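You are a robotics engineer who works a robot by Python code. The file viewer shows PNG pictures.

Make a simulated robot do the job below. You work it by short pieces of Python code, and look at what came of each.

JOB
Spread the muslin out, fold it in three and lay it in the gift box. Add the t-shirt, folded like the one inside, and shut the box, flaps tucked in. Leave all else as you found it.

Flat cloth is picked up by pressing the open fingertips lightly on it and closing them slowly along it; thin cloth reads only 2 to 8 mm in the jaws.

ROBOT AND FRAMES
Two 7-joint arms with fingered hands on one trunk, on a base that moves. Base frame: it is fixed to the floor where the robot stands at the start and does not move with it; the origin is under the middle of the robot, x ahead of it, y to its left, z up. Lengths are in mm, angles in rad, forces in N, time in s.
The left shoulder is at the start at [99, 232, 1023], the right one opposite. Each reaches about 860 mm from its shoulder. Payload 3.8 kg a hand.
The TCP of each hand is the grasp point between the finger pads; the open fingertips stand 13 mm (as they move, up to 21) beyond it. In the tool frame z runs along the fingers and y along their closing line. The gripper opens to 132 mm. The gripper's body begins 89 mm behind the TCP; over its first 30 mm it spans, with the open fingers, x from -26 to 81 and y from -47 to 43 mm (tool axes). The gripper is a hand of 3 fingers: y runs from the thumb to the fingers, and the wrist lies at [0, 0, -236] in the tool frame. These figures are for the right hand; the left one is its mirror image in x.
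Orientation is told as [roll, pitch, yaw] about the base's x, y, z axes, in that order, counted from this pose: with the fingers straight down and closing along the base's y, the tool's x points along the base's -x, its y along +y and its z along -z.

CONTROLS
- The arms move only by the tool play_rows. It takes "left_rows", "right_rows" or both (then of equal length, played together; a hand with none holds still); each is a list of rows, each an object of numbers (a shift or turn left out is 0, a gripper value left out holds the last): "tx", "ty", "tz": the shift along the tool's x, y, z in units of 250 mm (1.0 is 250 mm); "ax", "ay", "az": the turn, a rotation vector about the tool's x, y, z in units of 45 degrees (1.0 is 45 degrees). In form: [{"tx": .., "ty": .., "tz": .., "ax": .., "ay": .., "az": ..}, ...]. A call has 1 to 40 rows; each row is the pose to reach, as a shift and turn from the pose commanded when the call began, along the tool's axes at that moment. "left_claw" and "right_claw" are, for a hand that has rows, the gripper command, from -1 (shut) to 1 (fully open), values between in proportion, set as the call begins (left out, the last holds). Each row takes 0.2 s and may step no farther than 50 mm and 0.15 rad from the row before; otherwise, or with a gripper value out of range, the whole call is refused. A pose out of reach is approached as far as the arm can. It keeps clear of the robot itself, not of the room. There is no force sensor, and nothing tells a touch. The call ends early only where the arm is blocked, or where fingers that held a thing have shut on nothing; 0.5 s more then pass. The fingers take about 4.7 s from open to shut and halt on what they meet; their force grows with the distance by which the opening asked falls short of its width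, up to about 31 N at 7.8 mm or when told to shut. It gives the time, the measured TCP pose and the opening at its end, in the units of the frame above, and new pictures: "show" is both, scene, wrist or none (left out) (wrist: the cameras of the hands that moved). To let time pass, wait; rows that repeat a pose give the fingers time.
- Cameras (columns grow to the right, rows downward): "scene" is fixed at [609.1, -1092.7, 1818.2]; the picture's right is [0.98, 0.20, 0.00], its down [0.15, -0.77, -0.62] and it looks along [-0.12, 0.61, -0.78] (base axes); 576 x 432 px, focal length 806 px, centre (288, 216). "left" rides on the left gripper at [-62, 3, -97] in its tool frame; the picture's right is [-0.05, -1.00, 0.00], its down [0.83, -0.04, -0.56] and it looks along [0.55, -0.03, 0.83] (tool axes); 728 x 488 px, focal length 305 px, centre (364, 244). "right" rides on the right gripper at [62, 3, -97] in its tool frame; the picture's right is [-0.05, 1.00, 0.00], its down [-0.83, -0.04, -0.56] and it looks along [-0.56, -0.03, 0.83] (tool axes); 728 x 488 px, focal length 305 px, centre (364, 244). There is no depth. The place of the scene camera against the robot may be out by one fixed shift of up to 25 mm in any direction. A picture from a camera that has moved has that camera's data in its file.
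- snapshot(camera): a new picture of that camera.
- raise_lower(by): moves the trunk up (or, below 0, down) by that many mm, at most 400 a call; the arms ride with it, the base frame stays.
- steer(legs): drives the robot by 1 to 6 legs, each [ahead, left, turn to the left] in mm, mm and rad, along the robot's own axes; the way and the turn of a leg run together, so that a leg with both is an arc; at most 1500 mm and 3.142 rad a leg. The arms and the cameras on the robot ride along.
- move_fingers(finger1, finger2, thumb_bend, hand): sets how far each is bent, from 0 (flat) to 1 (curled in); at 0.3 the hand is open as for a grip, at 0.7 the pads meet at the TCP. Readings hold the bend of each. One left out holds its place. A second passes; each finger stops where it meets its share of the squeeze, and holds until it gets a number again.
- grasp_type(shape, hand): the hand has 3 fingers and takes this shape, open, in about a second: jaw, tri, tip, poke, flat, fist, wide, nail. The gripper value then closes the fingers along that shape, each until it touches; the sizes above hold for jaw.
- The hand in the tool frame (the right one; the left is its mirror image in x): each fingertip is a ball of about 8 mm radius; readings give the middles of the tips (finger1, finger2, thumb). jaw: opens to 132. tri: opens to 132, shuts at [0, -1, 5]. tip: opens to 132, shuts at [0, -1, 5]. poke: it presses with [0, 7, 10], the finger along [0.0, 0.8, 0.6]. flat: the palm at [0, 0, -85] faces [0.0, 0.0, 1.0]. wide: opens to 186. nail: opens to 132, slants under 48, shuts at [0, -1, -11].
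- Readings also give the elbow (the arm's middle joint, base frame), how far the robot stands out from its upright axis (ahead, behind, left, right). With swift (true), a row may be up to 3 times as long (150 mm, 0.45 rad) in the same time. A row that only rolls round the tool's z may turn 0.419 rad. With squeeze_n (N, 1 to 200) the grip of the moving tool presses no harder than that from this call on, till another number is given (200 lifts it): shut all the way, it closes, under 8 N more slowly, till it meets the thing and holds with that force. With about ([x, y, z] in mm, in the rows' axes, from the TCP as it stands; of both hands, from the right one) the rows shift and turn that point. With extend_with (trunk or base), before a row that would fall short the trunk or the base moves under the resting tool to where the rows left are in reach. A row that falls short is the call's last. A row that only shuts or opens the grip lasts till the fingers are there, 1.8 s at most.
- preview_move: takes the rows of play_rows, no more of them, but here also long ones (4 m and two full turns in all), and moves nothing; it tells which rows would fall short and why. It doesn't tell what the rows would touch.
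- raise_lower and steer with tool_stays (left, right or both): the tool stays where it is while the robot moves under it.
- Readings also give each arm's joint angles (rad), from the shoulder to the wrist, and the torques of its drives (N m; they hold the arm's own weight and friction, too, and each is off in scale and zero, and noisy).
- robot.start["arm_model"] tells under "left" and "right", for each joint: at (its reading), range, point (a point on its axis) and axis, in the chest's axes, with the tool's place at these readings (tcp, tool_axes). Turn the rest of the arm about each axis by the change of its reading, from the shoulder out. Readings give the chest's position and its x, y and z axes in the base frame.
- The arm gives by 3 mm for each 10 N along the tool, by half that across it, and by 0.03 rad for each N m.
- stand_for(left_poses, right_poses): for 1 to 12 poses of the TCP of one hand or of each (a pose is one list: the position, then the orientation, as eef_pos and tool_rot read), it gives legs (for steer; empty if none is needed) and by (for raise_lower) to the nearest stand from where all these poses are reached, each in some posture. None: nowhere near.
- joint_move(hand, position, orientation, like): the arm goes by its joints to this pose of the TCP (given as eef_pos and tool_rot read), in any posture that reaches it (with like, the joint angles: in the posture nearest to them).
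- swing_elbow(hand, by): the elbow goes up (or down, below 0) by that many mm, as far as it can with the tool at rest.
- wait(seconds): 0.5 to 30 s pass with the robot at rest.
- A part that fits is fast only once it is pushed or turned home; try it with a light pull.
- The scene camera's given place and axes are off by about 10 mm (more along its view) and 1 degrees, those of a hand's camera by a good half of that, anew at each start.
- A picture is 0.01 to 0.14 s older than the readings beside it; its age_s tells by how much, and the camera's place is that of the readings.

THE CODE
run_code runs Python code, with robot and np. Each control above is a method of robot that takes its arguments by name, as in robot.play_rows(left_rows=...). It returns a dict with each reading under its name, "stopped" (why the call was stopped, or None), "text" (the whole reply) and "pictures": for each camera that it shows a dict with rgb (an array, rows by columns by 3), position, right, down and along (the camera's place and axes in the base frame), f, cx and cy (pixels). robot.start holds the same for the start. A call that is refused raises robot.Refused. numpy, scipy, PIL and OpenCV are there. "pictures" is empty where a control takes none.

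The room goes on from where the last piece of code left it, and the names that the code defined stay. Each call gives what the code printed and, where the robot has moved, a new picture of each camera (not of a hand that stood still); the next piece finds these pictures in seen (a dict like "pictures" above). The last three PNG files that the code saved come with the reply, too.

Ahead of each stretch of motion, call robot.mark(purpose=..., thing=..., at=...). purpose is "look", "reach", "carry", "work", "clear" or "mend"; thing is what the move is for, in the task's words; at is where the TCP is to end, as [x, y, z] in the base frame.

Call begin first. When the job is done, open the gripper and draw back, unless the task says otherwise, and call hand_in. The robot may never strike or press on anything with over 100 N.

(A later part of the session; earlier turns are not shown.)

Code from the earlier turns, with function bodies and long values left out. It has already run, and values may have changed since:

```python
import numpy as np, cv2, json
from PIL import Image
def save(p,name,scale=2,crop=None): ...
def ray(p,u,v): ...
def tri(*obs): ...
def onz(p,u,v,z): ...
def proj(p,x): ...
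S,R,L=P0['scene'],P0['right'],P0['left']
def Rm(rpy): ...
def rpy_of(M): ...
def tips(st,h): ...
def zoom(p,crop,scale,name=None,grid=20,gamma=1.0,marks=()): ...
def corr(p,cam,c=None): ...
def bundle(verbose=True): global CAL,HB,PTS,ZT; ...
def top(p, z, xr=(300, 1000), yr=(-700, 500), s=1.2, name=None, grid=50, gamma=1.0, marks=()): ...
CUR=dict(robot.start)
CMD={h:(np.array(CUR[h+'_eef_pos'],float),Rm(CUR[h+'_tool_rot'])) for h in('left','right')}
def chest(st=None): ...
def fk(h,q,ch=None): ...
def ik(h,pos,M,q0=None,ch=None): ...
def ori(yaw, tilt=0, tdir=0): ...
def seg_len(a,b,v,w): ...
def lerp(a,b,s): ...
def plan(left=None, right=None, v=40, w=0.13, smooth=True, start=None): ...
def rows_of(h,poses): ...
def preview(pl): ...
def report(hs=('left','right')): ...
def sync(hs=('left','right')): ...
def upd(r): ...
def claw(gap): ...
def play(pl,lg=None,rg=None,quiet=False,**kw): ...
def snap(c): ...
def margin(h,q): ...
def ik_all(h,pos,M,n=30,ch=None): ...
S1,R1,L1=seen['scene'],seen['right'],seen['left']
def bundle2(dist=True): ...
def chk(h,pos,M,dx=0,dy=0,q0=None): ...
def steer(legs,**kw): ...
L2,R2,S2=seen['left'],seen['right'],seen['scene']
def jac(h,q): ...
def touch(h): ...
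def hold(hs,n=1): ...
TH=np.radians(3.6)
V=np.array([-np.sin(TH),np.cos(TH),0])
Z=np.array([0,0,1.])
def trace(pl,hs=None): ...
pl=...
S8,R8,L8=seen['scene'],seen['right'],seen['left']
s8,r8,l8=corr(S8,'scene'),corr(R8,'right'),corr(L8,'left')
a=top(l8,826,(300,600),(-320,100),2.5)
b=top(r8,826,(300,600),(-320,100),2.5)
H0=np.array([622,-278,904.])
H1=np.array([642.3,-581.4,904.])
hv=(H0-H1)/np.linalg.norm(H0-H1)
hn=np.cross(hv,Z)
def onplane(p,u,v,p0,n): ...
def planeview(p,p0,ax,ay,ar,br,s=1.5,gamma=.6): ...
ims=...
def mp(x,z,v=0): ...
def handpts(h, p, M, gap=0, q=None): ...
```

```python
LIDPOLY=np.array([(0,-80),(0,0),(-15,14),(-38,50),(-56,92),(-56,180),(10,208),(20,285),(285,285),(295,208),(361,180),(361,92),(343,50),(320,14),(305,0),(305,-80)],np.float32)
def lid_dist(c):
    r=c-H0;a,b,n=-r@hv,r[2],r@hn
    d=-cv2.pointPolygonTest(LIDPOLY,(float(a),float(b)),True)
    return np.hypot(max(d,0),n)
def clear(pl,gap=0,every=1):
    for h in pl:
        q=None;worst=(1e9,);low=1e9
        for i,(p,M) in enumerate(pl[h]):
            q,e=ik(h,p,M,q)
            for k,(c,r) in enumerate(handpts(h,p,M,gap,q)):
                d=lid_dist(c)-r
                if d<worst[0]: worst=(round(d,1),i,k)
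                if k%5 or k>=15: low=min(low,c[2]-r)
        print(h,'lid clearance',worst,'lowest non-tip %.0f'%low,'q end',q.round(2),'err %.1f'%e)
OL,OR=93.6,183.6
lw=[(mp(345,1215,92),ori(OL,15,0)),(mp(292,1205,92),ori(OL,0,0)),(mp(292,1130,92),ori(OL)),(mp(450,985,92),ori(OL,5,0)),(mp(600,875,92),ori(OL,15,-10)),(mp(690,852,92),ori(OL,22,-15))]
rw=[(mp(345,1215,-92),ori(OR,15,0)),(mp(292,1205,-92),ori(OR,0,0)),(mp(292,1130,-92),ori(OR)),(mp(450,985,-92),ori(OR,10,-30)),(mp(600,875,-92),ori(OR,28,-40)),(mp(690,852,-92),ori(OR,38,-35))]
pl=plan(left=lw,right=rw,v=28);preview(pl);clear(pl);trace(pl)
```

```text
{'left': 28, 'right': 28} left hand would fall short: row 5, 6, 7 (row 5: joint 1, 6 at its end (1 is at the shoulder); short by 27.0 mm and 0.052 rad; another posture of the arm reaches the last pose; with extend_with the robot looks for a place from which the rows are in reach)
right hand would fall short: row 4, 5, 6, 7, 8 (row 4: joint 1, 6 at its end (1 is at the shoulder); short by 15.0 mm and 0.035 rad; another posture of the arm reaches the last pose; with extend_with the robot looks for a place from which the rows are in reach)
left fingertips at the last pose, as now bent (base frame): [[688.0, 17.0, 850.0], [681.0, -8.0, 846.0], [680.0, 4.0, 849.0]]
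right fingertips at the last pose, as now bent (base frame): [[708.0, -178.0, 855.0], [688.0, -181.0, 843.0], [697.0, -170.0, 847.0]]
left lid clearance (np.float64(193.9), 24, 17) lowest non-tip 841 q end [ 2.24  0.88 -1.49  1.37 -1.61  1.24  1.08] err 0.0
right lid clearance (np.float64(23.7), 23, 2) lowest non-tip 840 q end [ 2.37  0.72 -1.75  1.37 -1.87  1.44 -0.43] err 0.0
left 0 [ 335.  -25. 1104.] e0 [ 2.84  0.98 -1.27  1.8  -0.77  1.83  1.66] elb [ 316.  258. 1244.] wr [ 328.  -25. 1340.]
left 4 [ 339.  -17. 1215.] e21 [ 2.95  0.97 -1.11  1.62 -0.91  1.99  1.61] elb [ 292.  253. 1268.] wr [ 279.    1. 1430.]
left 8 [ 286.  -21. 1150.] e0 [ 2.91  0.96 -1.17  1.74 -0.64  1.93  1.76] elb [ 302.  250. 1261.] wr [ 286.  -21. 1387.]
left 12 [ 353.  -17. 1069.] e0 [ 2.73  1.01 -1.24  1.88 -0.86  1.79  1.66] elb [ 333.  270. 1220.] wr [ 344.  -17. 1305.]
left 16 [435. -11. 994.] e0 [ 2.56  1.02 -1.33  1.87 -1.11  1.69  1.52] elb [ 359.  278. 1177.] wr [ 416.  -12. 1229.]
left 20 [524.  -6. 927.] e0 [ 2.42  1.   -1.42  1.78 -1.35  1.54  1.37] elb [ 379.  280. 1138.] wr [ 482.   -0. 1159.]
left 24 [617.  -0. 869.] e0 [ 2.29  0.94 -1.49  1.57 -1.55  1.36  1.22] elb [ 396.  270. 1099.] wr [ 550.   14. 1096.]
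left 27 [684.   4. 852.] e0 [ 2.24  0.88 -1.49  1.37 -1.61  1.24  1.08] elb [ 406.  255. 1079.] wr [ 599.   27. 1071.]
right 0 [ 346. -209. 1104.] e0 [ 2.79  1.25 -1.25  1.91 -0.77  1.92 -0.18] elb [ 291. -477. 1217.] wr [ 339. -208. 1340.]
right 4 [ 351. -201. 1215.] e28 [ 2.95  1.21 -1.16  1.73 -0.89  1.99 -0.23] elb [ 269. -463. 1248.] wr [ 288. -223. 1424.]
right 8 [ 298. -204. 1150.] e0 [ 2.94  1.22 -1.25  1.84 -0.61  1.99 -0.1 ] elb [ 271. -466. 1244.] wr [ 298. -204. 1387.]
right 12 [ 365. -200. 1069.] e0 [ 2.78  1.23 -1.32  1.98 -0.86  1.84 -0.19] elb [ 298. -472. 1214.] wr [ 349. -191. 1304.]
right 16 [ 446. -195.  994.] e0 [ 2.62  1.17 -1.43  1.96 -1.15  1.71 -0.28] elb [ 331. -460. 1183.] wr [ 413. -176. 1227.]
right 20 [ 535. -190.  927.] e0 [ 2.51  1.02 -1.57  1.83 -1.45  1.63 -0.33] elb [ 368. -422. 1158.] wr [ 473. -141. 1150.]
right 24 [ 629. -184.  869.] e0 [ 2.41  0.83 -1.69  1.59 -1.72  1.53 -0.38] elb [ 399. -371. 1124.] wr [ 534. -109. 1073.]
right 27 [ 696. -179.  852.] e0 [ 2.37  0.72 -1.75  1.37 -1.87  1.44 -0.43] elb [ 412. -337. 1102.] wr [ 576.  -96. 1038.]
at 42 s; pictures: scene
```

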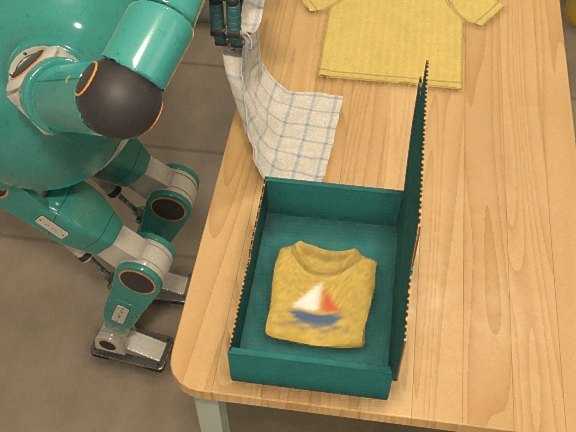

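```python
robot.mark(purpose='work',thing='muslin',at=[345,-209,1200])
r=upd(robot.raise_lower(by=110));sync();report();print(CUR['chest position'],CUR['chest axes'],CUR['trunk travel left (down, up)'],CUR['stands out'])
lw=[(mp(295,1222,92),ori(OL,0,0)),(mp(292,1130,92),ori(OL))]
rw=[(mp(295,1222,-92),ori(OR,0,0)),(mp(292,1130,-92),ori(OR))]
pl=plan(left=lw,right=rw,v=28);preview(pl);trace(pl)
```

```text
left [ 335.4  -25.  1198.6] d [0. 0. 0.] rot [-0.2  0.  93.7] dr [0. 0. 0.] gap 0.0 bend [0.75, 0.71, 0.7] q [ 2.42  0.89 -1.03  1.77 -0.9   1.92  1.69] elb [327.0, 249.9, 1317.0]
right [ 346.6 -209.3 1199. ] d [0. 0. 0.] rot [   0.     0.  -176.2] dr [0. 0. 0.] gap 0.0 bend [0.73, 0.73, 0.68] q [ 2.31  1.14 -0.95  1.87 -0.88  2.01 -0.14] elb [303.1, -468.0, 1292.1]
[27.3, -69.5, 1120.0] [[0.9318, 0.0, -0.363], [0.0, 1.0, 0.0], [0.363, 0.0, 0.9318]] [-417.0, 64.0] [440.0, 280.0, 380.0, 470.0]
{'left': 7, 'right': 7} every row is in reach
left fingertips at the last pose, as now bent (base frame): [[288.0, -9.0, 1129.0], [280.0, -33.0, 1125.0], [280.0, -21.0, 1130.0]]
right fingertips at the last pose, as now bent (base frame): [[309.0, -203.0, 1127.0], [285.0, -203.0, 1127.0], [296.0, -194.0, 1129.0]]
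left 0 [ 325.  -24. 1204.] e0 [ 2.43  0.9  -1.02  1.79 -0.87  1.92  1.72] elb [ 324.  250. 1321.] wr [ 324.  -24. 1440.]
left 4 [ 287.  -21. 1166.] e0 [ 2.41  0.93 -1.02  1.99 -0.84  1.8   1.84] elb [ 324.  263. 1314.] wr [ 287.  -21. 1402.]
left 6 [ 286.  -21. 1130.] e0 [ 2.35  0.94 -1.04  2.09 -0.89  1.73  1.87] elb [ 332.  267. 1300.] wr [ 286.  -21. 1366.]
right 0 [ 336. -208. 1204.] e0 [ 2.36  1.17 -0.99  1.89 -0.84  1.99 -0.14] elb [ 295. -470. 1302.] wr [ 336. -208. 1441.]
right 4 [ 299. -204. 1166.] e0 [ 2.34  1.21 -0.99  2.09 -0.79  1.86 -0.03] elb [ 288. -484. 1296.] wr [ 299. -204. 1402.]
right 6 [ 298. -204. 1130.] e0 [ 2.28  1.23 -1.01  2.19 -0.84  1.79 -0.01] elb [ 291. -492. 1283.] wr [ 298. -204. 1366.]
at 44 s; pictures: scene, right, left
```

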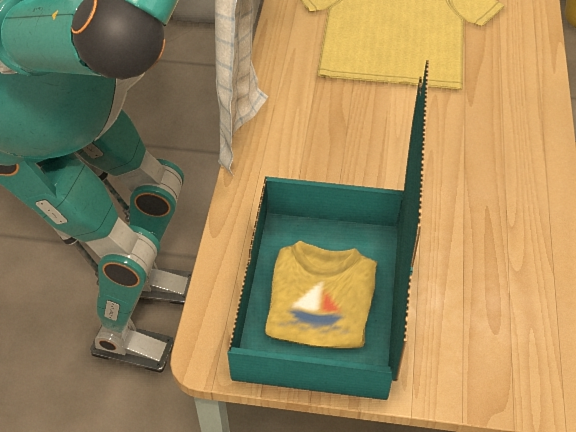

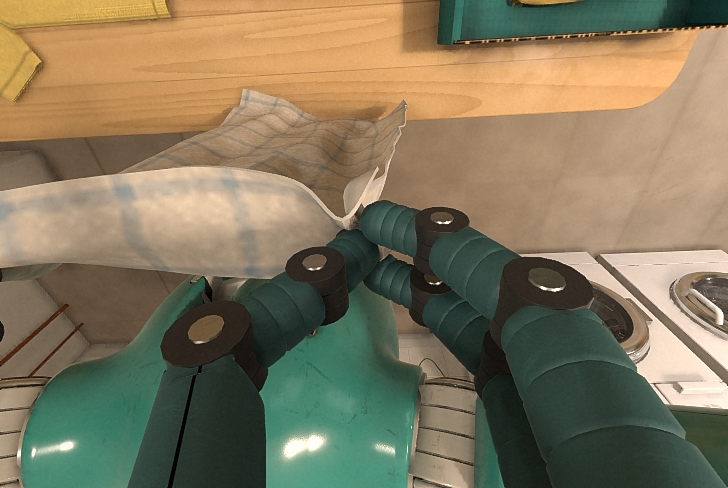

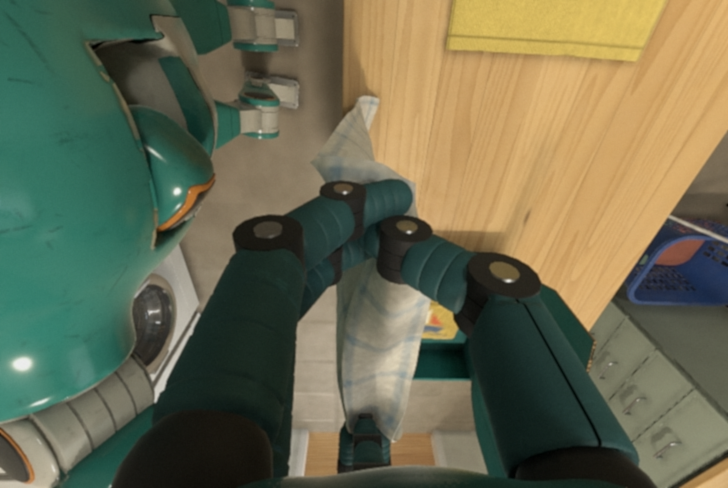

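```python
robot.mark(purpose='work',thing='muslin',at=mp(285,1110,-92).round().tolist())
lw=[(mp(282,1215,92),ori(OL,0,0)),(mp(285,1110,92),ori(OL))]
rw=[(mp(282,1215,-92),ori(OR,0,0)),(mp(285,1110,-92),ori(OR))]
pl=plan(left=lw,right=rw,v=25);play(pl)
lw=[(mp(450,970,92),ori(OL,5,0)),(mp(590,875,92),ori(OL,15,-10)),(mp(670,856,92),ori(OL,22,-15))]
rw=[(mp(450,970,-92),ori(OR,10,-30)),(mp(590,875,-92),ori(OR,28,-40)),(mp(670,856,-92),ori(OR,36,-35))]
pl=plan(left=lw,right=rw,v=25);preview(pl);clear(pl)
```

```text
left [ 278.1  -21.7 1111.3] d [-1.1 -0.4  1.3] rot [ 0.1 -0.1 93.3] dr [ 0.1  0.1 -0.3] gap 0.0 bend [0.75, 0.71, 0.7] q [ 2.38  0.96 -1.11  2.15 -0.89  1.65  1.87] elb [326.9, 269.9, 1305.0]
right [ 290.1 -204.  1110.3] d [-0.7  0.9  0.3] rot [   0.1    0.1 -176.3] dr [-0.1 -0.1  0.1] gap 0.0 bend [0.73, 0.73, 0.68] q [ 2.33  1.27 -1.11  2.26 -0.85  1.7  -0.02] elb [280.1, -497.0, 1290.0]
{'left': 20, 'right': 20} every row is in reach
left fingertips at the last pose, as now bent (base frame): [[666.0, 14.0, 855.0], [659.0, -11.0, 850.0], [658.0, 2.0, 854.0]]
right fingertips at the last pose, as now bent (base frame): [[688.0, -181.0, 860.0], [667.0, -184.0, 848.0], [677.0, -173.0, 852.0]]
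left lid clearance (np.float64(195.6), 16, 17) lowest non-tip 845 q end [ 1.84  0.75 -1.46  1.31 -1.78  1.1   1.11] err 0.0
right lid clearance (np.float64(24.0), 16, 2) lowest non-tip 845 q end [ 1.94  0.59 -1.66  1.26 -2.04  1.36 -0.41] err 0.0
at 48 s; pictures: scene, right, left
```

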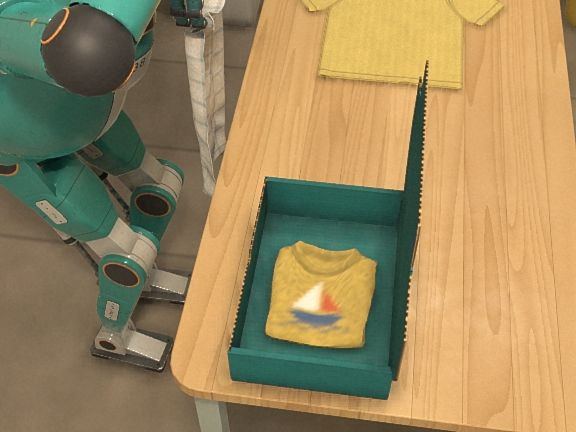

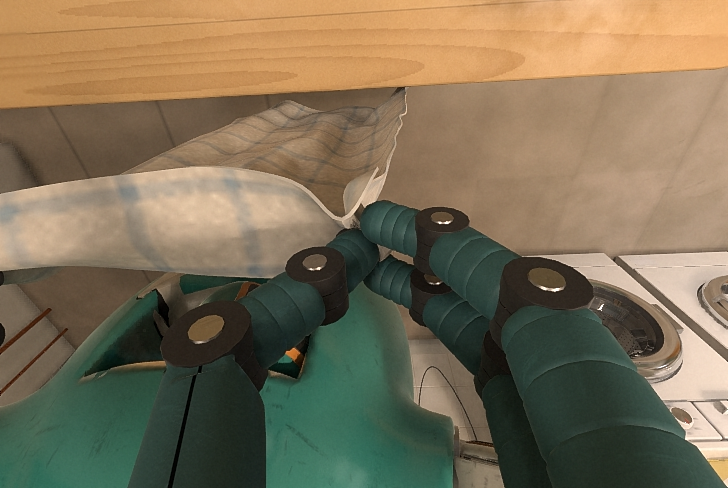

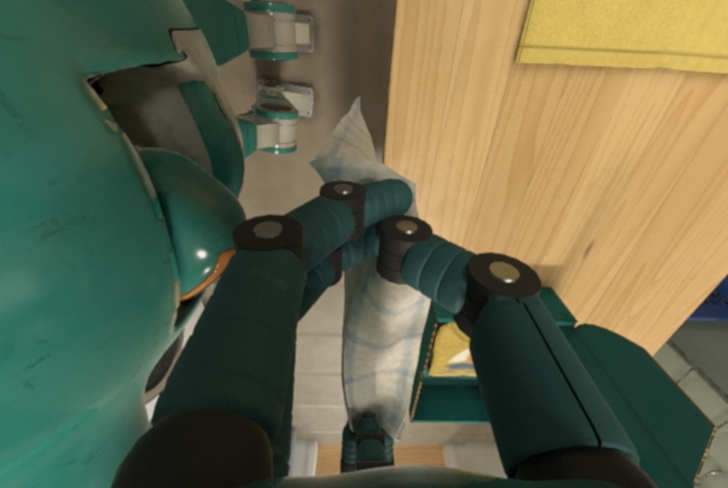

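```python
robot.mark(purpose='work',thing='muslin',at=mp(670,856,-92).round().tolist())
play(pl)
S9=snap('scene');s9=corr(S9,'scene')
top(s9,826,(280,780),(-320,120),2,'a.png');
```

```text
left [662.5   1.  856.6] d [-1.7 -2.   0.6] rot [-20.6   6.7  92.4] dr [0.1 0.3 0. ] gap 0.0 bend [0.75, 0.71, 0.7] q [ 1.83  0.74 -1.44  1.31 -1.78  1.12  1.11] elb [386.0, 247.0, 1125.9]
right [ 674.9 -182.   857.8] d [-0.9 -1.3  1.8] rot [  24.2   27.2 -170.5] dr [ 0.1  0.2 -0.1] gap 0.0 bend [0.73, 0.74, 0.68] q [ 1.92  0.59 -1.64  1.26 -2.05  1.37 -0.42] elb [395.1, -335.0, 1136.0]
at 53 s; pictures: scene, right, left, a.png
```

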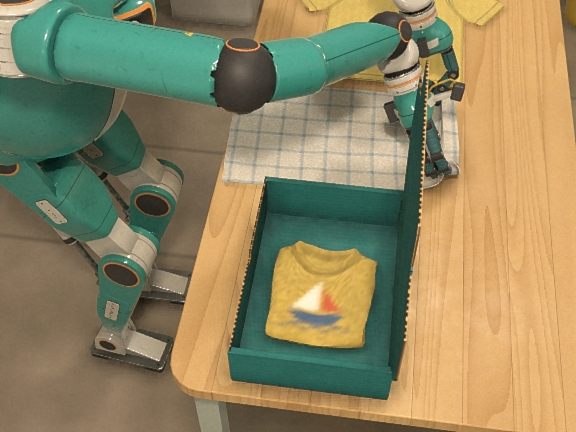

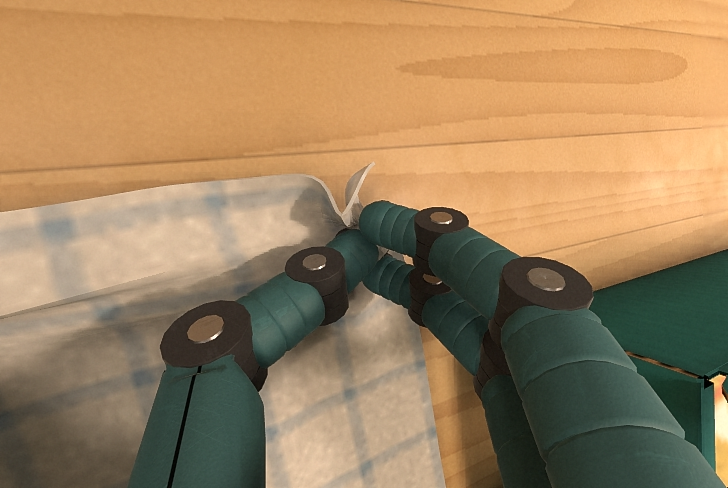

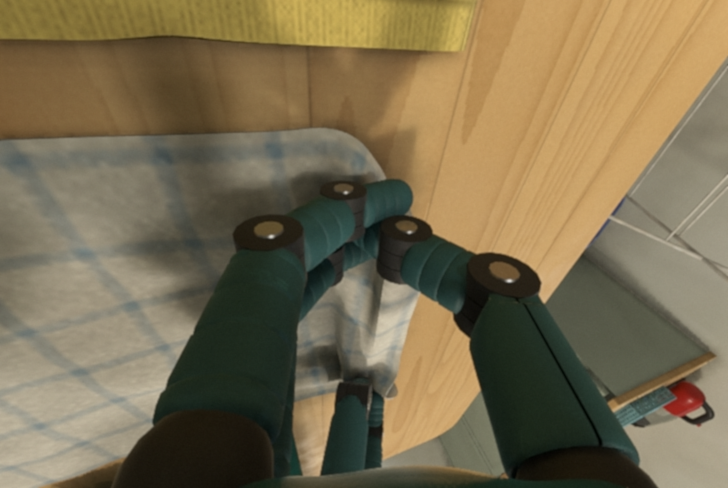

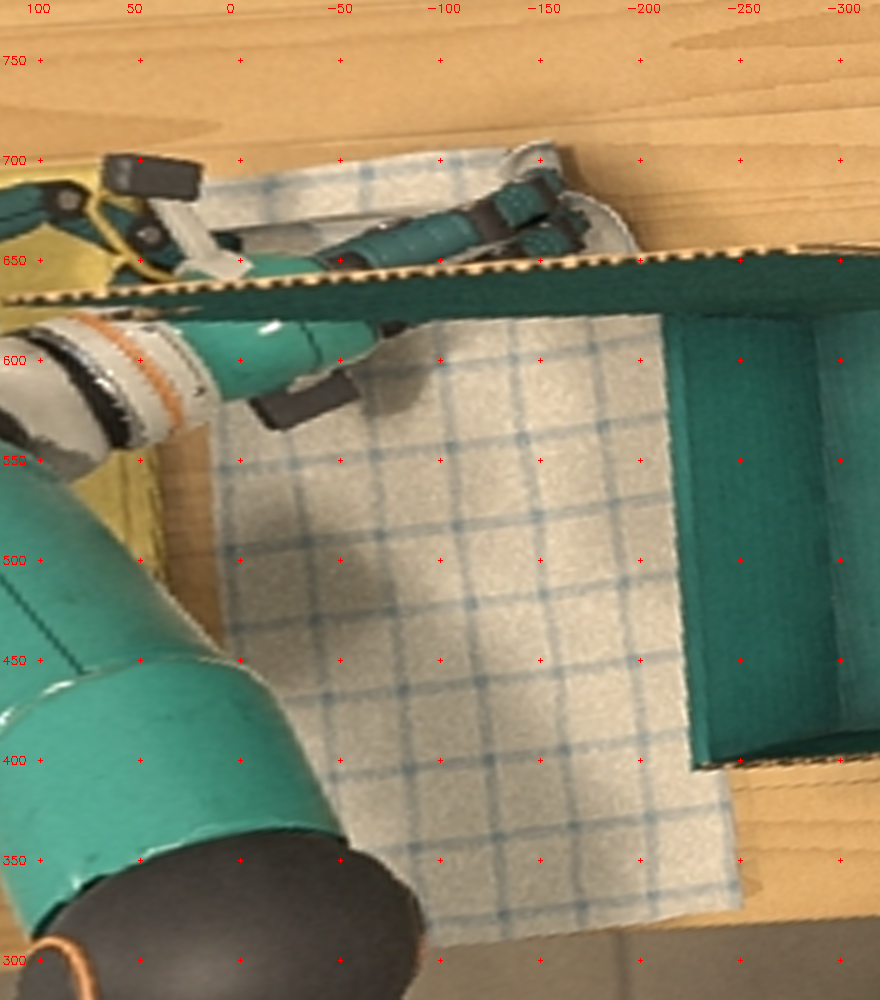

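```python
robot.mark(purpose='work',thing='muslin',at=[698,-181,846])
pl=plan(left=[([699,8,858],ori(OL,24,-15)),([700,8,847],None)],right=[([698,-181,858],ori(OR,37,-35)),([699,-181,846],None)],v=[18,8]);clear(pl);play(pl)
robot.mark(purpose='clear',thing='muslin',at=[640,-150,915])
play(hold(['left','right'],1),lg=24,rg=26,quiet=True)
La,Ra=snap('left'),snap('right')
pl=plan(left=[([692,10,875],None),([640,15,915],ori(OL,15,-15))],right=[([688,-172,875],None),([630,-150,915],ori(OR,30,-35))],v=[20,35]);clear(pl,26);play(pl)
Image.fromarray(np.hstack([La['rgb'],Ra['rgb']])).save('a.png')
```

```text
left lid clearance (np.float64(200.3), 0, 17) lowest non-tip 835 q end [ 1.81  0.68 -1.44  1.13 -1.78  1.05  0.99] err 0.0
right lid clearance (np.float64(44.8), 0, 15) lowest non-tip 834 q end [ 1.9   0.52 -1.65  1.11 -2.07  1.32 -0.48] err 0.0
left [697.8   5.6 847.2] d [-2.2 -2.4  0.2] rot [-22.7   7.3  91.9] dr [ 0.2  0.2 -0.2] gap 0.0 bend [0.75, 0.71, 0.7] q [ 1.81  0.68 -1.43  1.14 -1.78  1.06  0.99] elb [389.0, 230.1, 1113.1]
right [ 699.3 -180.   848.6] d [0.3 1.  2.6] rot [  24.9   28.3 -170.1] dr [ 0.3 -0.2  0. ] gap 0.0 bend [0.73, 0.74, 0.68] q [ 1.9   0.53 -1.64  1.12 -2.07  1.32 -0.48] elb [395.9, -316.8, 1124.1]
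left lid clearance (np.float64(206.7), 3, 17) lowest non-tip 839 q end [ 1.92  0.79 -1.4   1.32 -1.63  1.3   1.03] err 0.0
right lid clearance (np.float64(28.4), 4, 2) lowest non-tip 839 q end [ 2.01  0.64 -1.55  1.41 -1.9   1.5  -0.4 ] err 0.0
left [638.1  14.7 915.2] d [-1.9 -0.3  0.2] rot [-14.3   5.   93. ] dr [-0.2 -0.1 -0. ] gap 24.6 bend [0.63, 0.63, 0.62] q [ 1.91  0.79 -1.39  1.34 -1.63  1.31  1.04] elb [382.0, 256.1, 1157.9]
right [ 630.1 -150.7  916.8] d [ 0.1 -0.7  1.8] rot [  19.9   23.3 -172.3] dr [-0.1 -0.3 -0. ] gap 26.0 bend [0.62, 0.62, 0.62] q [ 2.01  0.65 -1.54  1.41 -1.91  1.51 -0.39] elb [391.1, -341.9, 1171.9]
at 57 s; pictures: scene, right, left, a.png
```

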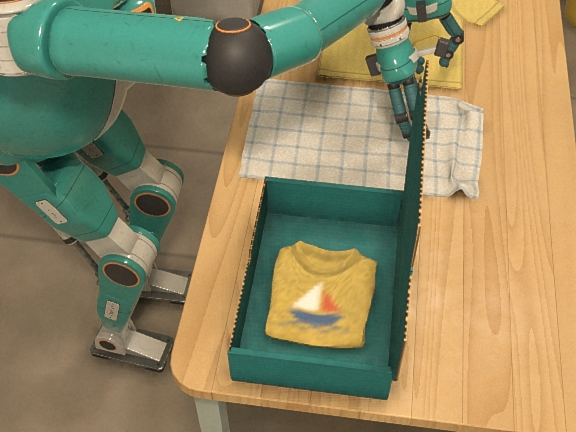

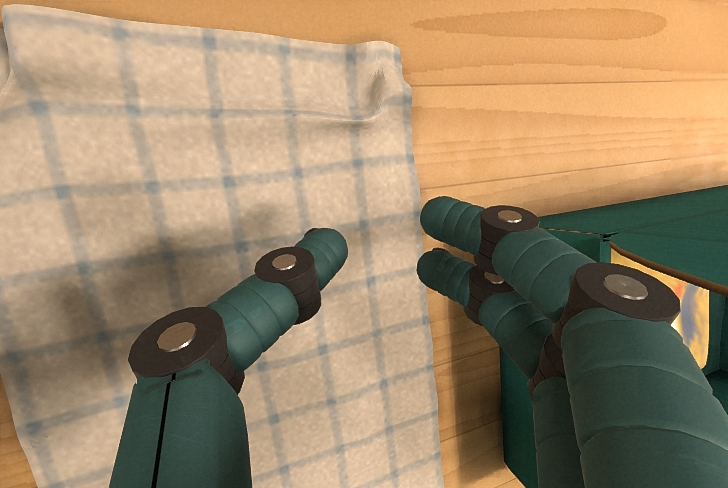

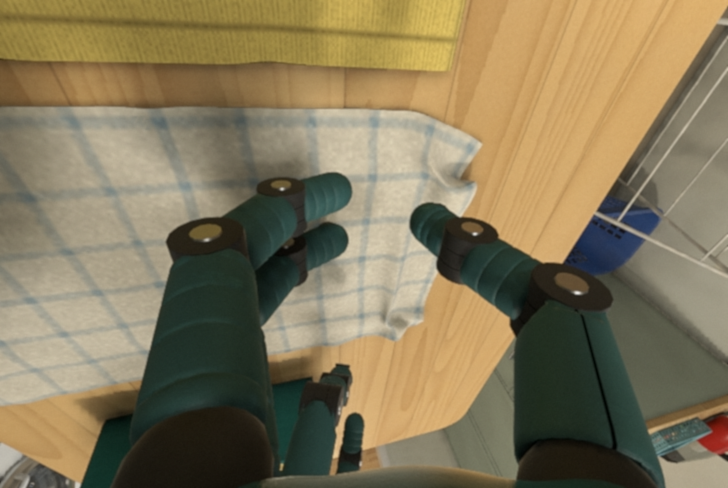

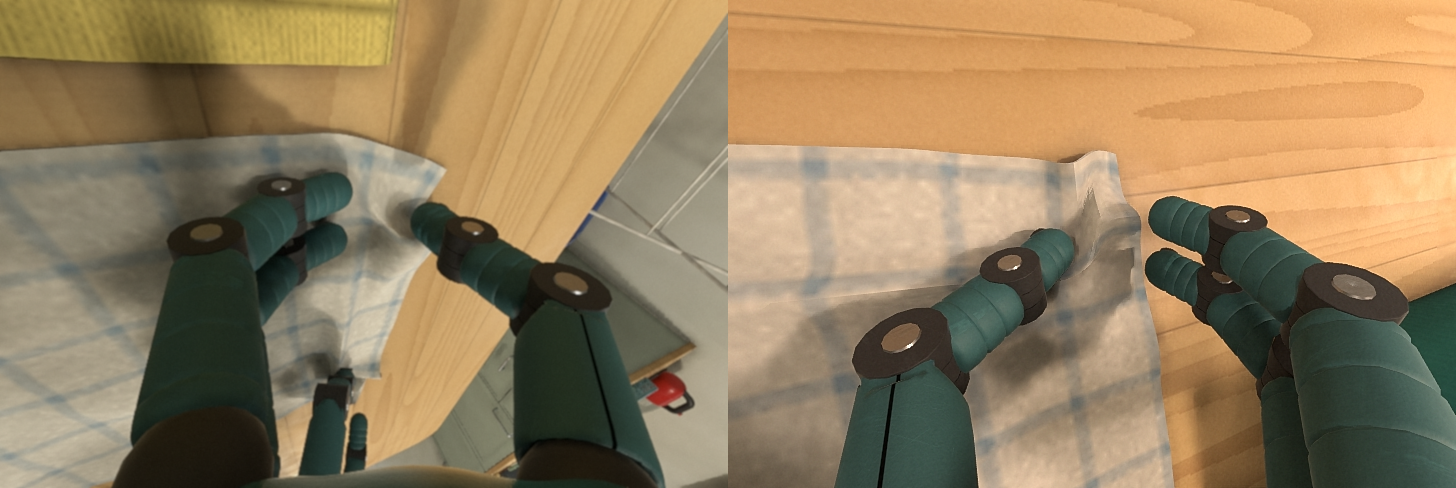

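```python
S10,R10,L10=seen['scene'],seen['right'],seen['left']
s10,r10,l10=corr(S10,'scene'),corr(R10,'right'),corr(L10,'left')
a=top(s10,826,(280,780),(-300,80),2);b=top(r10,826,(280,780),(-300,80),2)
Image.fromarray(np.hstack([a,b])).save('a.png')
zoom(S10,(230,60,500,210),5,'b.png')
```

```text
at 57 s; pictures: a.png, b.png
```

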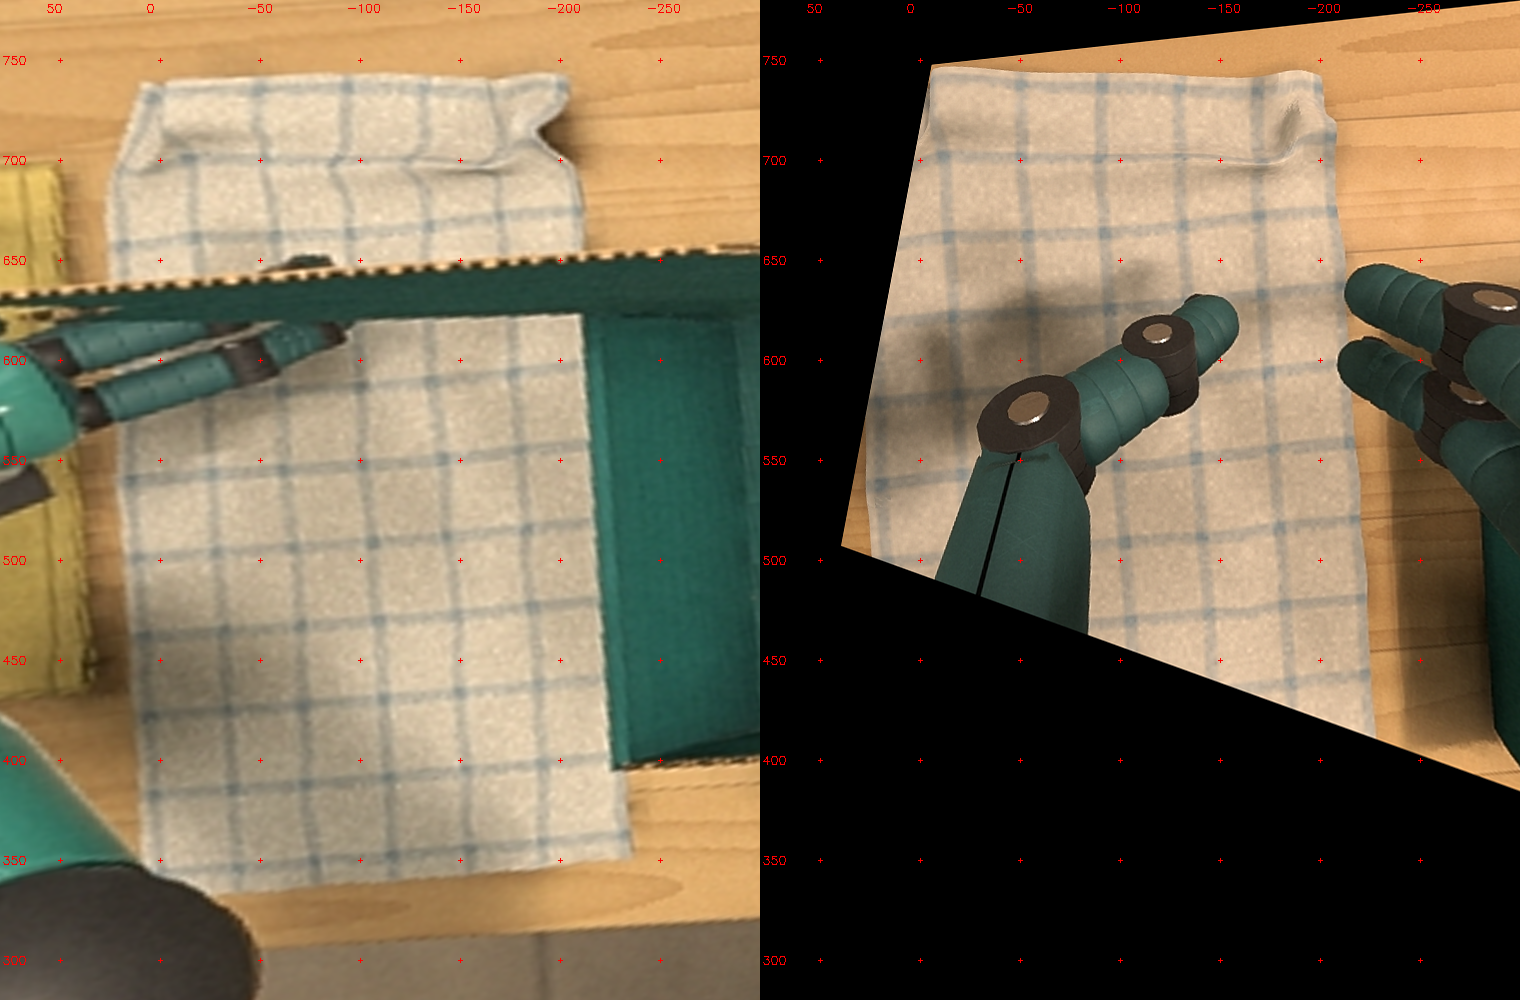

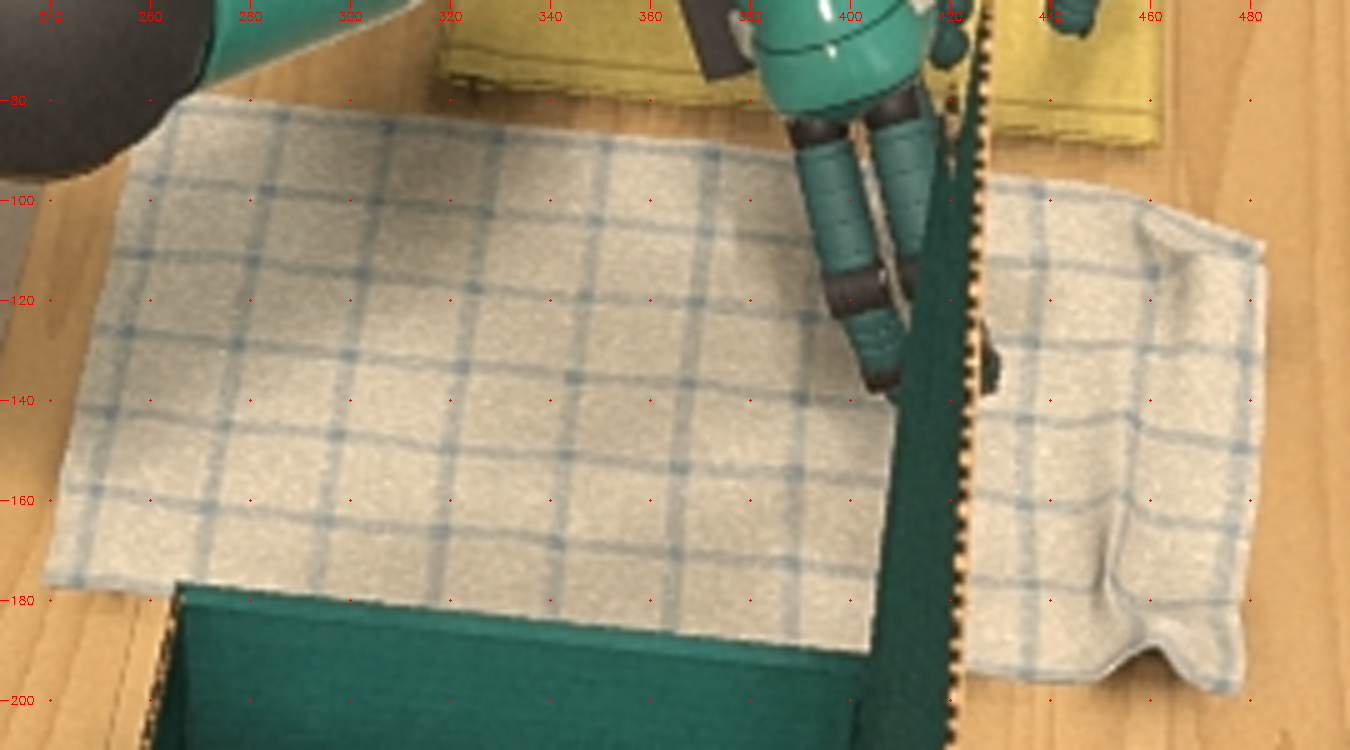

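```python
a_=np.radians(4.6);Um=np.array([np.cos(a_),np.sin(a_),0]);Vm=np.array([-np.sin(a_),np.cos(a_),0])
NR=np.array([351,-236,0.]);NL=NR+245*Vm
gl=NL-32*Vm+14*Um;gr=NR+32*Vm+14*Um;print(gl,gr)
robot.mark(purpose='reach',thing='muslin',at=(gr+836*Z).round().tolist())
pl=plan(left=[([450,-10,925],ori(94.6,4,0)),(gl+875*Z,ori(94.6))],right=[([470,-175,930],ori(125,8,-35)),(gr+875*Z,ori(94.6))],v=40,w=.14)
preview(pl);clear(pl,30);play(pl,lg=30,rg=30)
La,Ra=snap('left'),snap('right')
a=top(corr(La,'left'),826,(280,440),(-80,40),4,grid=20,marks=tips(CUR,'left'));b=top(corr(Ra,'right'),826,(280,440),(-260,-140),4,grid=20,marks=tips(CUR,'right'))
Image.fromarray(np.hstack([a,b])).save('a.png')
```

```text
[347.87253342 -22.56331395   0.        ] [ 362.38853872 -202.98029095    0.        ]
{'left': 13, 'right': 13} every row is in reach
left fingertips at the last pose, as now bent (base frame): [[325.0, -13.0, 871.0], [327.0, -37.0, 871.0], [367.0, -21.0, 872.0]]
right fingertips at the last pose, as now bent (base frame): [[341.0, -216.0, 871.0], [340.0, -192.0, 871.0], [384.0, -201.0, 872.0]]
left lid clearance (np.float64(204.1), 1, 17) lowest non-tip 876 q end [ 1.9   0.84 -1.42  2.2  -1.57  1.42  1.85] err 0.0
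right lid clearance (np.float64(25.1), 0, 2) lowest non-tip 876 q end [ 1.75  1.13 -1.33  2.3  -1.58  1.45  1.49] err 0.0
left [346.1 -23.1 876. ] d [-1.8 -0.5  1. ] rot [ 0.1  0.  94.6] dr [-0.   0.1 -0. ] gap 30.1 bend [0.61, 0.61, 0.61] q [ 1.92  0.84 -1.45  2.21 -1.56  1.4   1.86] elb [377.0, 270.1, 1164.0]
right [ 361.2 -202.6  875.8] d [-1.2  0.4  0.8] rot [ 0.1  0.  94.4] dr [-0.   0.1 -0.2] gap 29.2 bend [0.61, 0.61, 0.61] q [ 1.76  1.13 -1.34  2.3  -1.58  1.44  1.49] elb [331.0, -497.8, 1150.1]
at 60 s; pictures: scene, right, left, a.png
```

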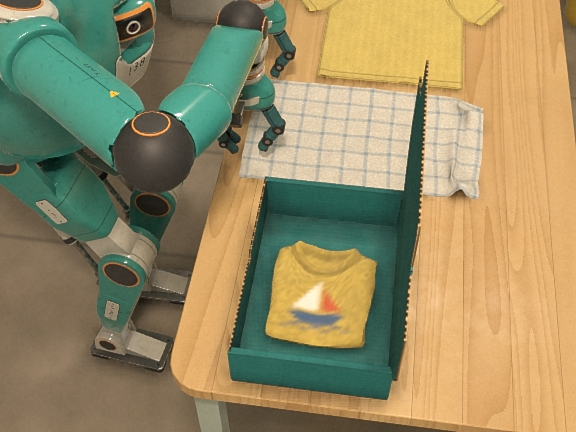

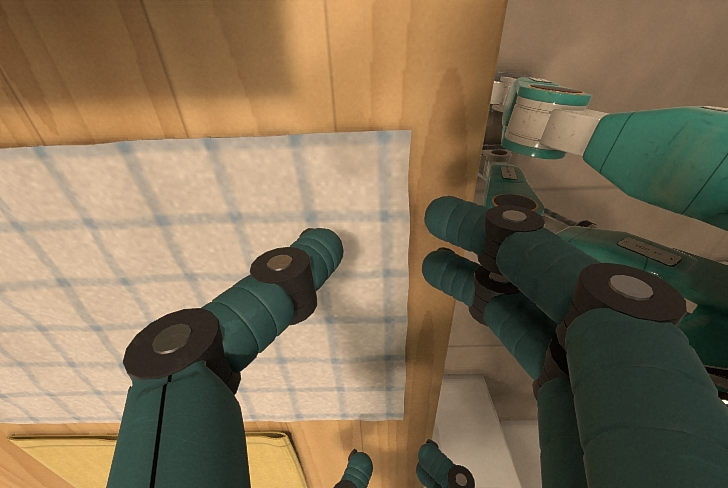

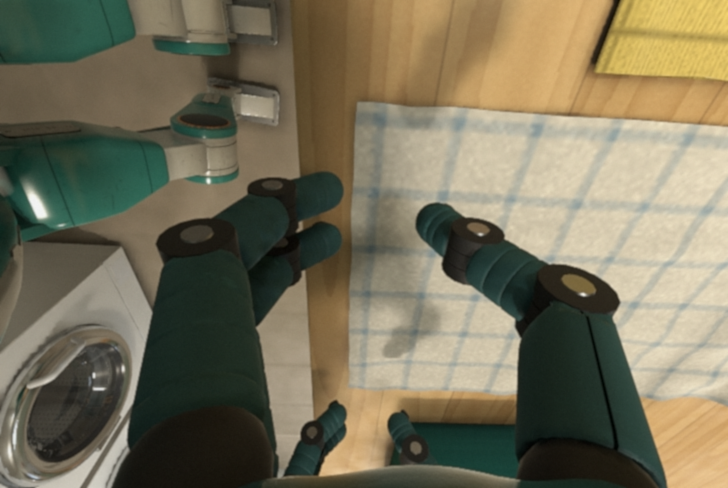

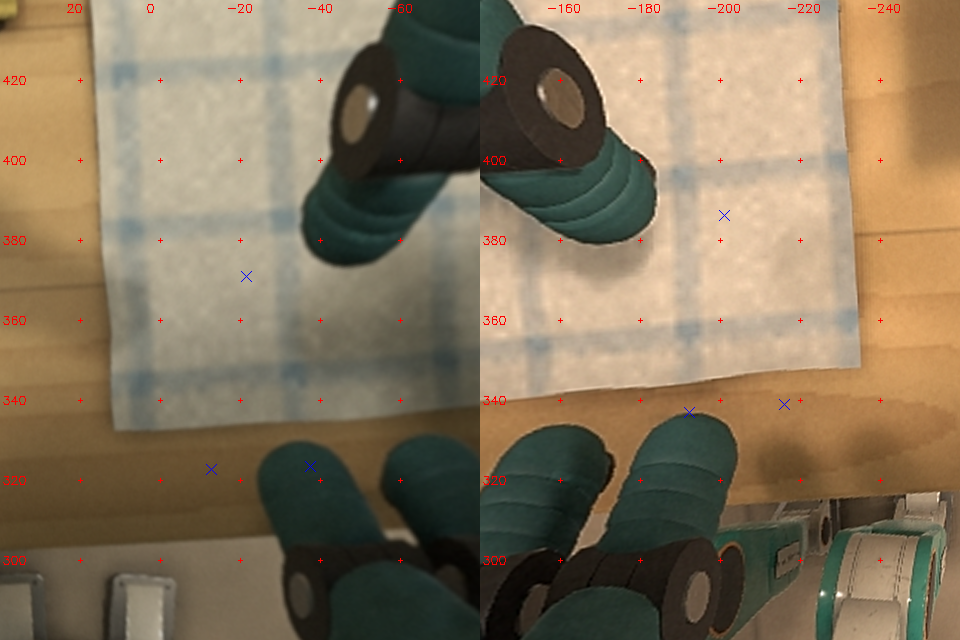

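```python
def press(targets,zc=838.3,give=2.0,v=22):
    # go down to xy targets, then make sure each hand gives about `give` mm
    play(plan(**{h:[(np.array([t[0],t[1],zc+9]),None),(np.array([t[0],t[1],zc-give]),None)] for h,t in targets.items()},v=[v,7]),quiet=True)
    for k in range(3):
        need={h:give-(CUR[h+'_eef_pos'][2]-CMD[h][0][2]) for h in targets}
        print({h:(CUR[h+'_eef_pos'][2],round(give-n,1)) for h,n in need.items()})
        if all(n<give-1.2 for n in need.values()): break
        play({h:[(CMD[h][0]-Z*(2.5 if n>=give-1.2 else 0),CMD[h][1])] for h,n in need.items()},quiet=True)
gl=gl+[2.5,1,0]
press({'left':gl,'right':gr},give=2.8)
touch('left');touch('right')
play(hold(['left','right'],2),lg=0,rg=0)
robot.mark(purpose='work',thing='muslin',at=[350,-203,880])
play(plan(left=[(gl+852*Z-2*Um,None),(gl+880*Z-12*Um,None)],right=[(gr+852*Z-2*Um,None),(gr+880*Z-12*Um,None)],v=[12,25]))
```

```text
{'left': (836.4, np.float64(0.9)), 'right': (837.8, np.float64(2.3))}
{'left': (834.3, np.float64(1.3)), 'right': (837.7, np.float64(2.2))}
left z 834.3 dz 1.3 tips [[-12.2, 22.6, 5.7], [12.6, 23.7, 5.5], [0.5, -24.9, 3.7]] tq [12.32, 1.85, 4.39, 0.17, -0.1, -0.12, 0.29] Jz [0.3  0.06 0.28 0.02 0.   0.   0.  ]
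right z 837.7 dz 2.2 tips [[11.8, 23.2, 5.0], [-12.1, 23.4, 4.6], [0.3, -23.7, 3.9]] tq [7.95, 3.54, 4.33, 0.02, 0.03, -0.2, -0.02] Jz [ 0.31  0.06  0.27  0.03 -0.   -0.   -0.  ]
left [348.3 -22.6 835.1] d [-2.1 -1.   2.1] rot [ 0.   0.  94.5] dr [ 0.  -0.  -0.1] gap 0.0 bend [0.72, 0.71, 0.7] q [ 1.84  0.81 -1.5   2.18 -1.67  1.36  1.86] elb [379.0, 268.0, 1136.1]
right [ 362.8 -201.9  838.4] d [0.4 1.1 2.9] rot [-0.3 -0.1 94.5] dr [ 0.1 -0.3 -0.1] gap 0.0 bend [0.72, 0.71, 0.7] q [ 1.68  1.09 -1.38  2.28 -1.7   1.41  1.5 ] elb [333.8, -496.1, 1125.8]
left [336.6 -23.4 881.2] d [-1.8 -0.9  1.2] rot [ 0.   0.1 94.6] dr [-0.1 -0.  -0. ] gap 0.0 bend [0.72, 0.71, 0.7] q [ 1.93  0.84 -1.44  2.24 -1.55  1.4   1.89] elb [377.1, 269.0, 1168.1]
right [ 349.4 -203.4  881. ] d [-1.   0.5  1. ] rot [-0.1  0.  94.5] dr [ 0.  -0.1 -0.1] gap 0.0 bend [0.72, 0.71, 0.7] q [ 1.75  1.13 -1.31  2.35 -1.57  1.46  1.53] elb [329.2, -500.1, 1150.0]
at 65 s; pictures: scene, right, left
```

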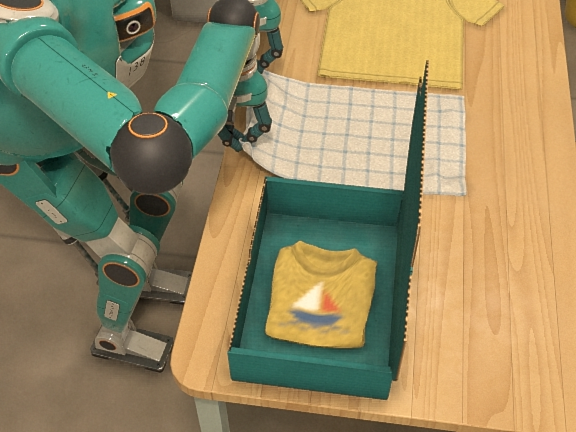

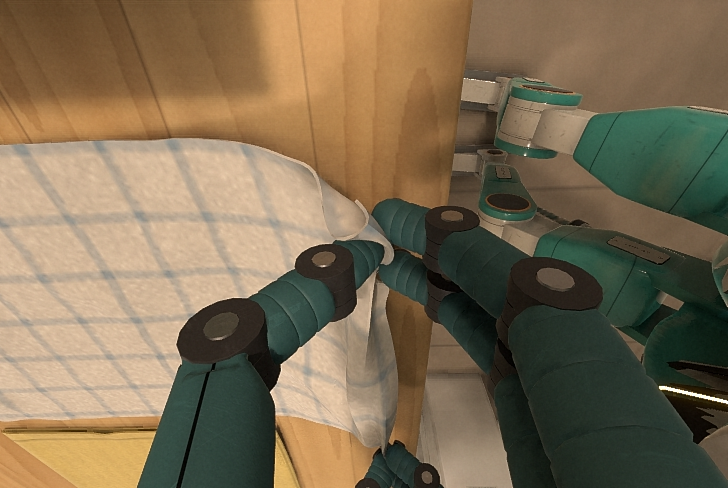

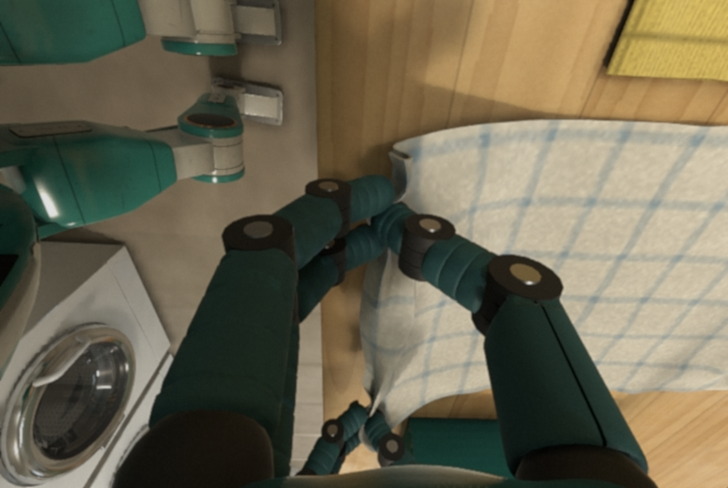

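```python
robot.mark(purpose='work',thing='muslin',at=(gr+965*Z-32*Um).round().tolist())
pl=plan(left=[(gl+965*Z-32*Um,None)],right=[(gr+965*Z-32*Um,None)],v=22);preview(pl);play(pl)
s=corr(snap('scene'),'scene');l=corr(snap('left'),'left');r=corr(snap('right'),'right')
Image.fromarray(np.hstack([top(p,826,(280,720),(-270,60),1.5) for p in(s,l,r)])).save('a.png')
```

```text
{'left': 5, 'right': 5} every row is in reach
left fingertips at the last pose, as now bent (base frame): [[313.0, -13.0, 961.0], [314.0, -37.0, 961.0], [322.0, -24.0, 962.0]]
right fingertips at the last pose, as now bent (base frame): [[327.0, -217.0, 961.0], [323.0, -194.0, 960.0], [338.0, -204.0, 962.0]]
left [317.  -24.8 967.2] d [-1.5 -0.7  2.2] rot [ 0.1  0.2 94.6] dr [-0.2  0.1 -0. ] gap 0.0 bend [0.72, 0.71, 0.7] q [ 2.08  0.89 -1.28  2.27 -1.3   1.49  1.91] elb [367.0, 271.0, 1217.2]
right [ 328.9 -205.3  966.6] d [-1.6  0.2  1.6] rot [-0.1  0.1 94.5] dr [-0.1 -0.1 -0.1] gap 0.0 bend [0.72, 0.71, 0.7] q [ 1.94  1.2  -1.18  2.39 -1.29  1.55  1.55] elb [318.1, -504.0, 1200.2]
at 67 s; pictures: scene, right, left, a.png
```

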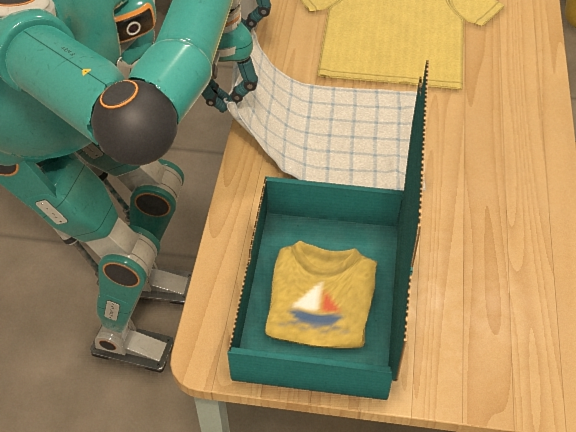

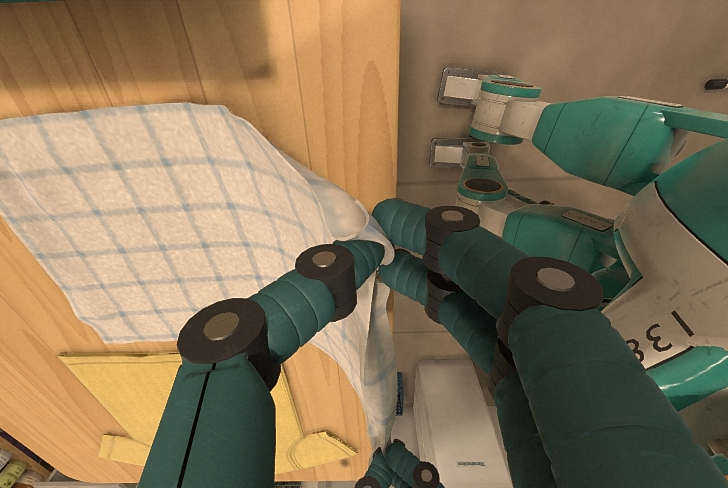

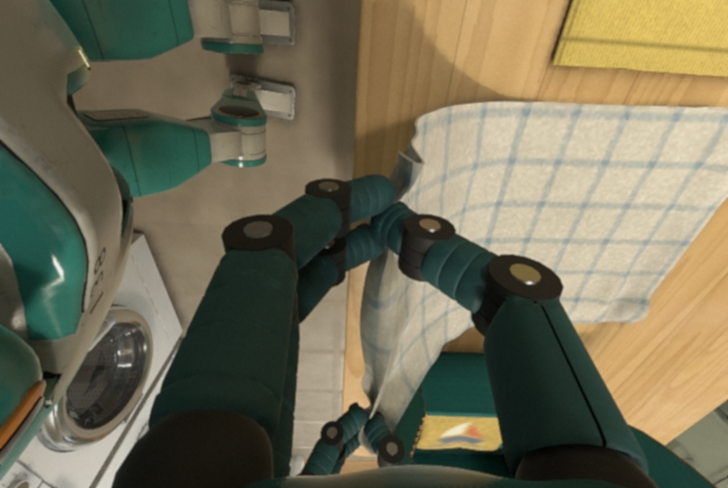

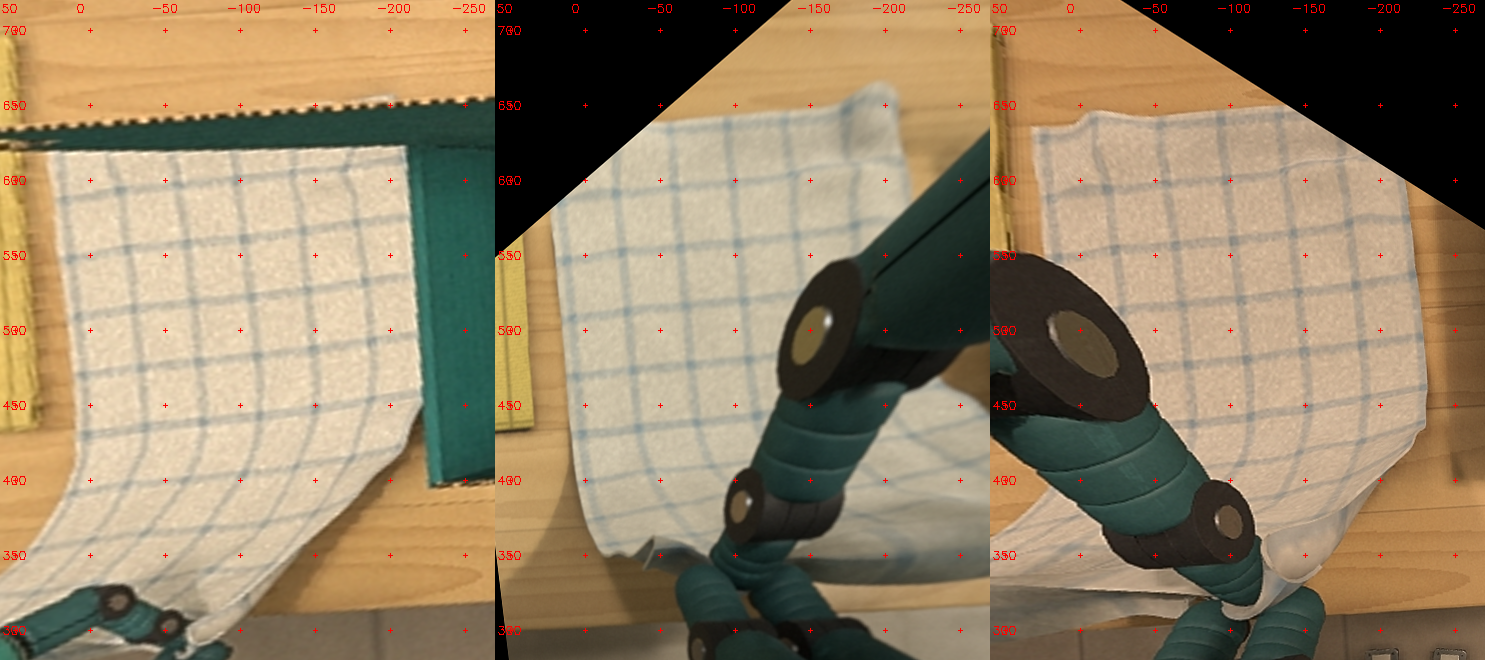

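```python
robot.mark(purpose='work',thing='muslin',at=(gr+1018*Z-34*Um).round().tolist())
pl=plan(left=[(gl+1018*Z-32*Um,None)],right=[(gr+1018*Z-35*Um,None)],v=22);play(pl)
s=corr(snap('scene'),'scene');l=corr(snap('left'),'left');r=corr(snap('right'),'right')
Image.fromarray(np.hstack([top(p,826,(280,660),(-260,40),1.7) for p in(s,l,r)])).save('a.png')
```

```text
left [ 316.6  -24.6 1019.2] d [-1.9 -0.5  1.2] rot [ 0.2  0.3 94.6] dr [-0.3  0.2 -0. ] gap 0.0 bend [0.72, 0.71, 0.7] q [ 2.17  0.92 -1.21  2.21 -1.16  1.56  1.87] elb [355.9, 272.9, 1247.1]
right [ 326.7 -205.1 1019.7] d [-0.8  0.7  1.7] rot [-0.1  0.1 94.5] dr [-0.1 -0.1 -0.1] gap 0.0 bend [0.72, 0.71, 0.7] q [ 2.03  1.22 -1.11  2.33 -1.14  1.63  1.53] elb [311.0, -502.0, 1227.0]
at 69 s; pictures: scene, right, left, a.png
```

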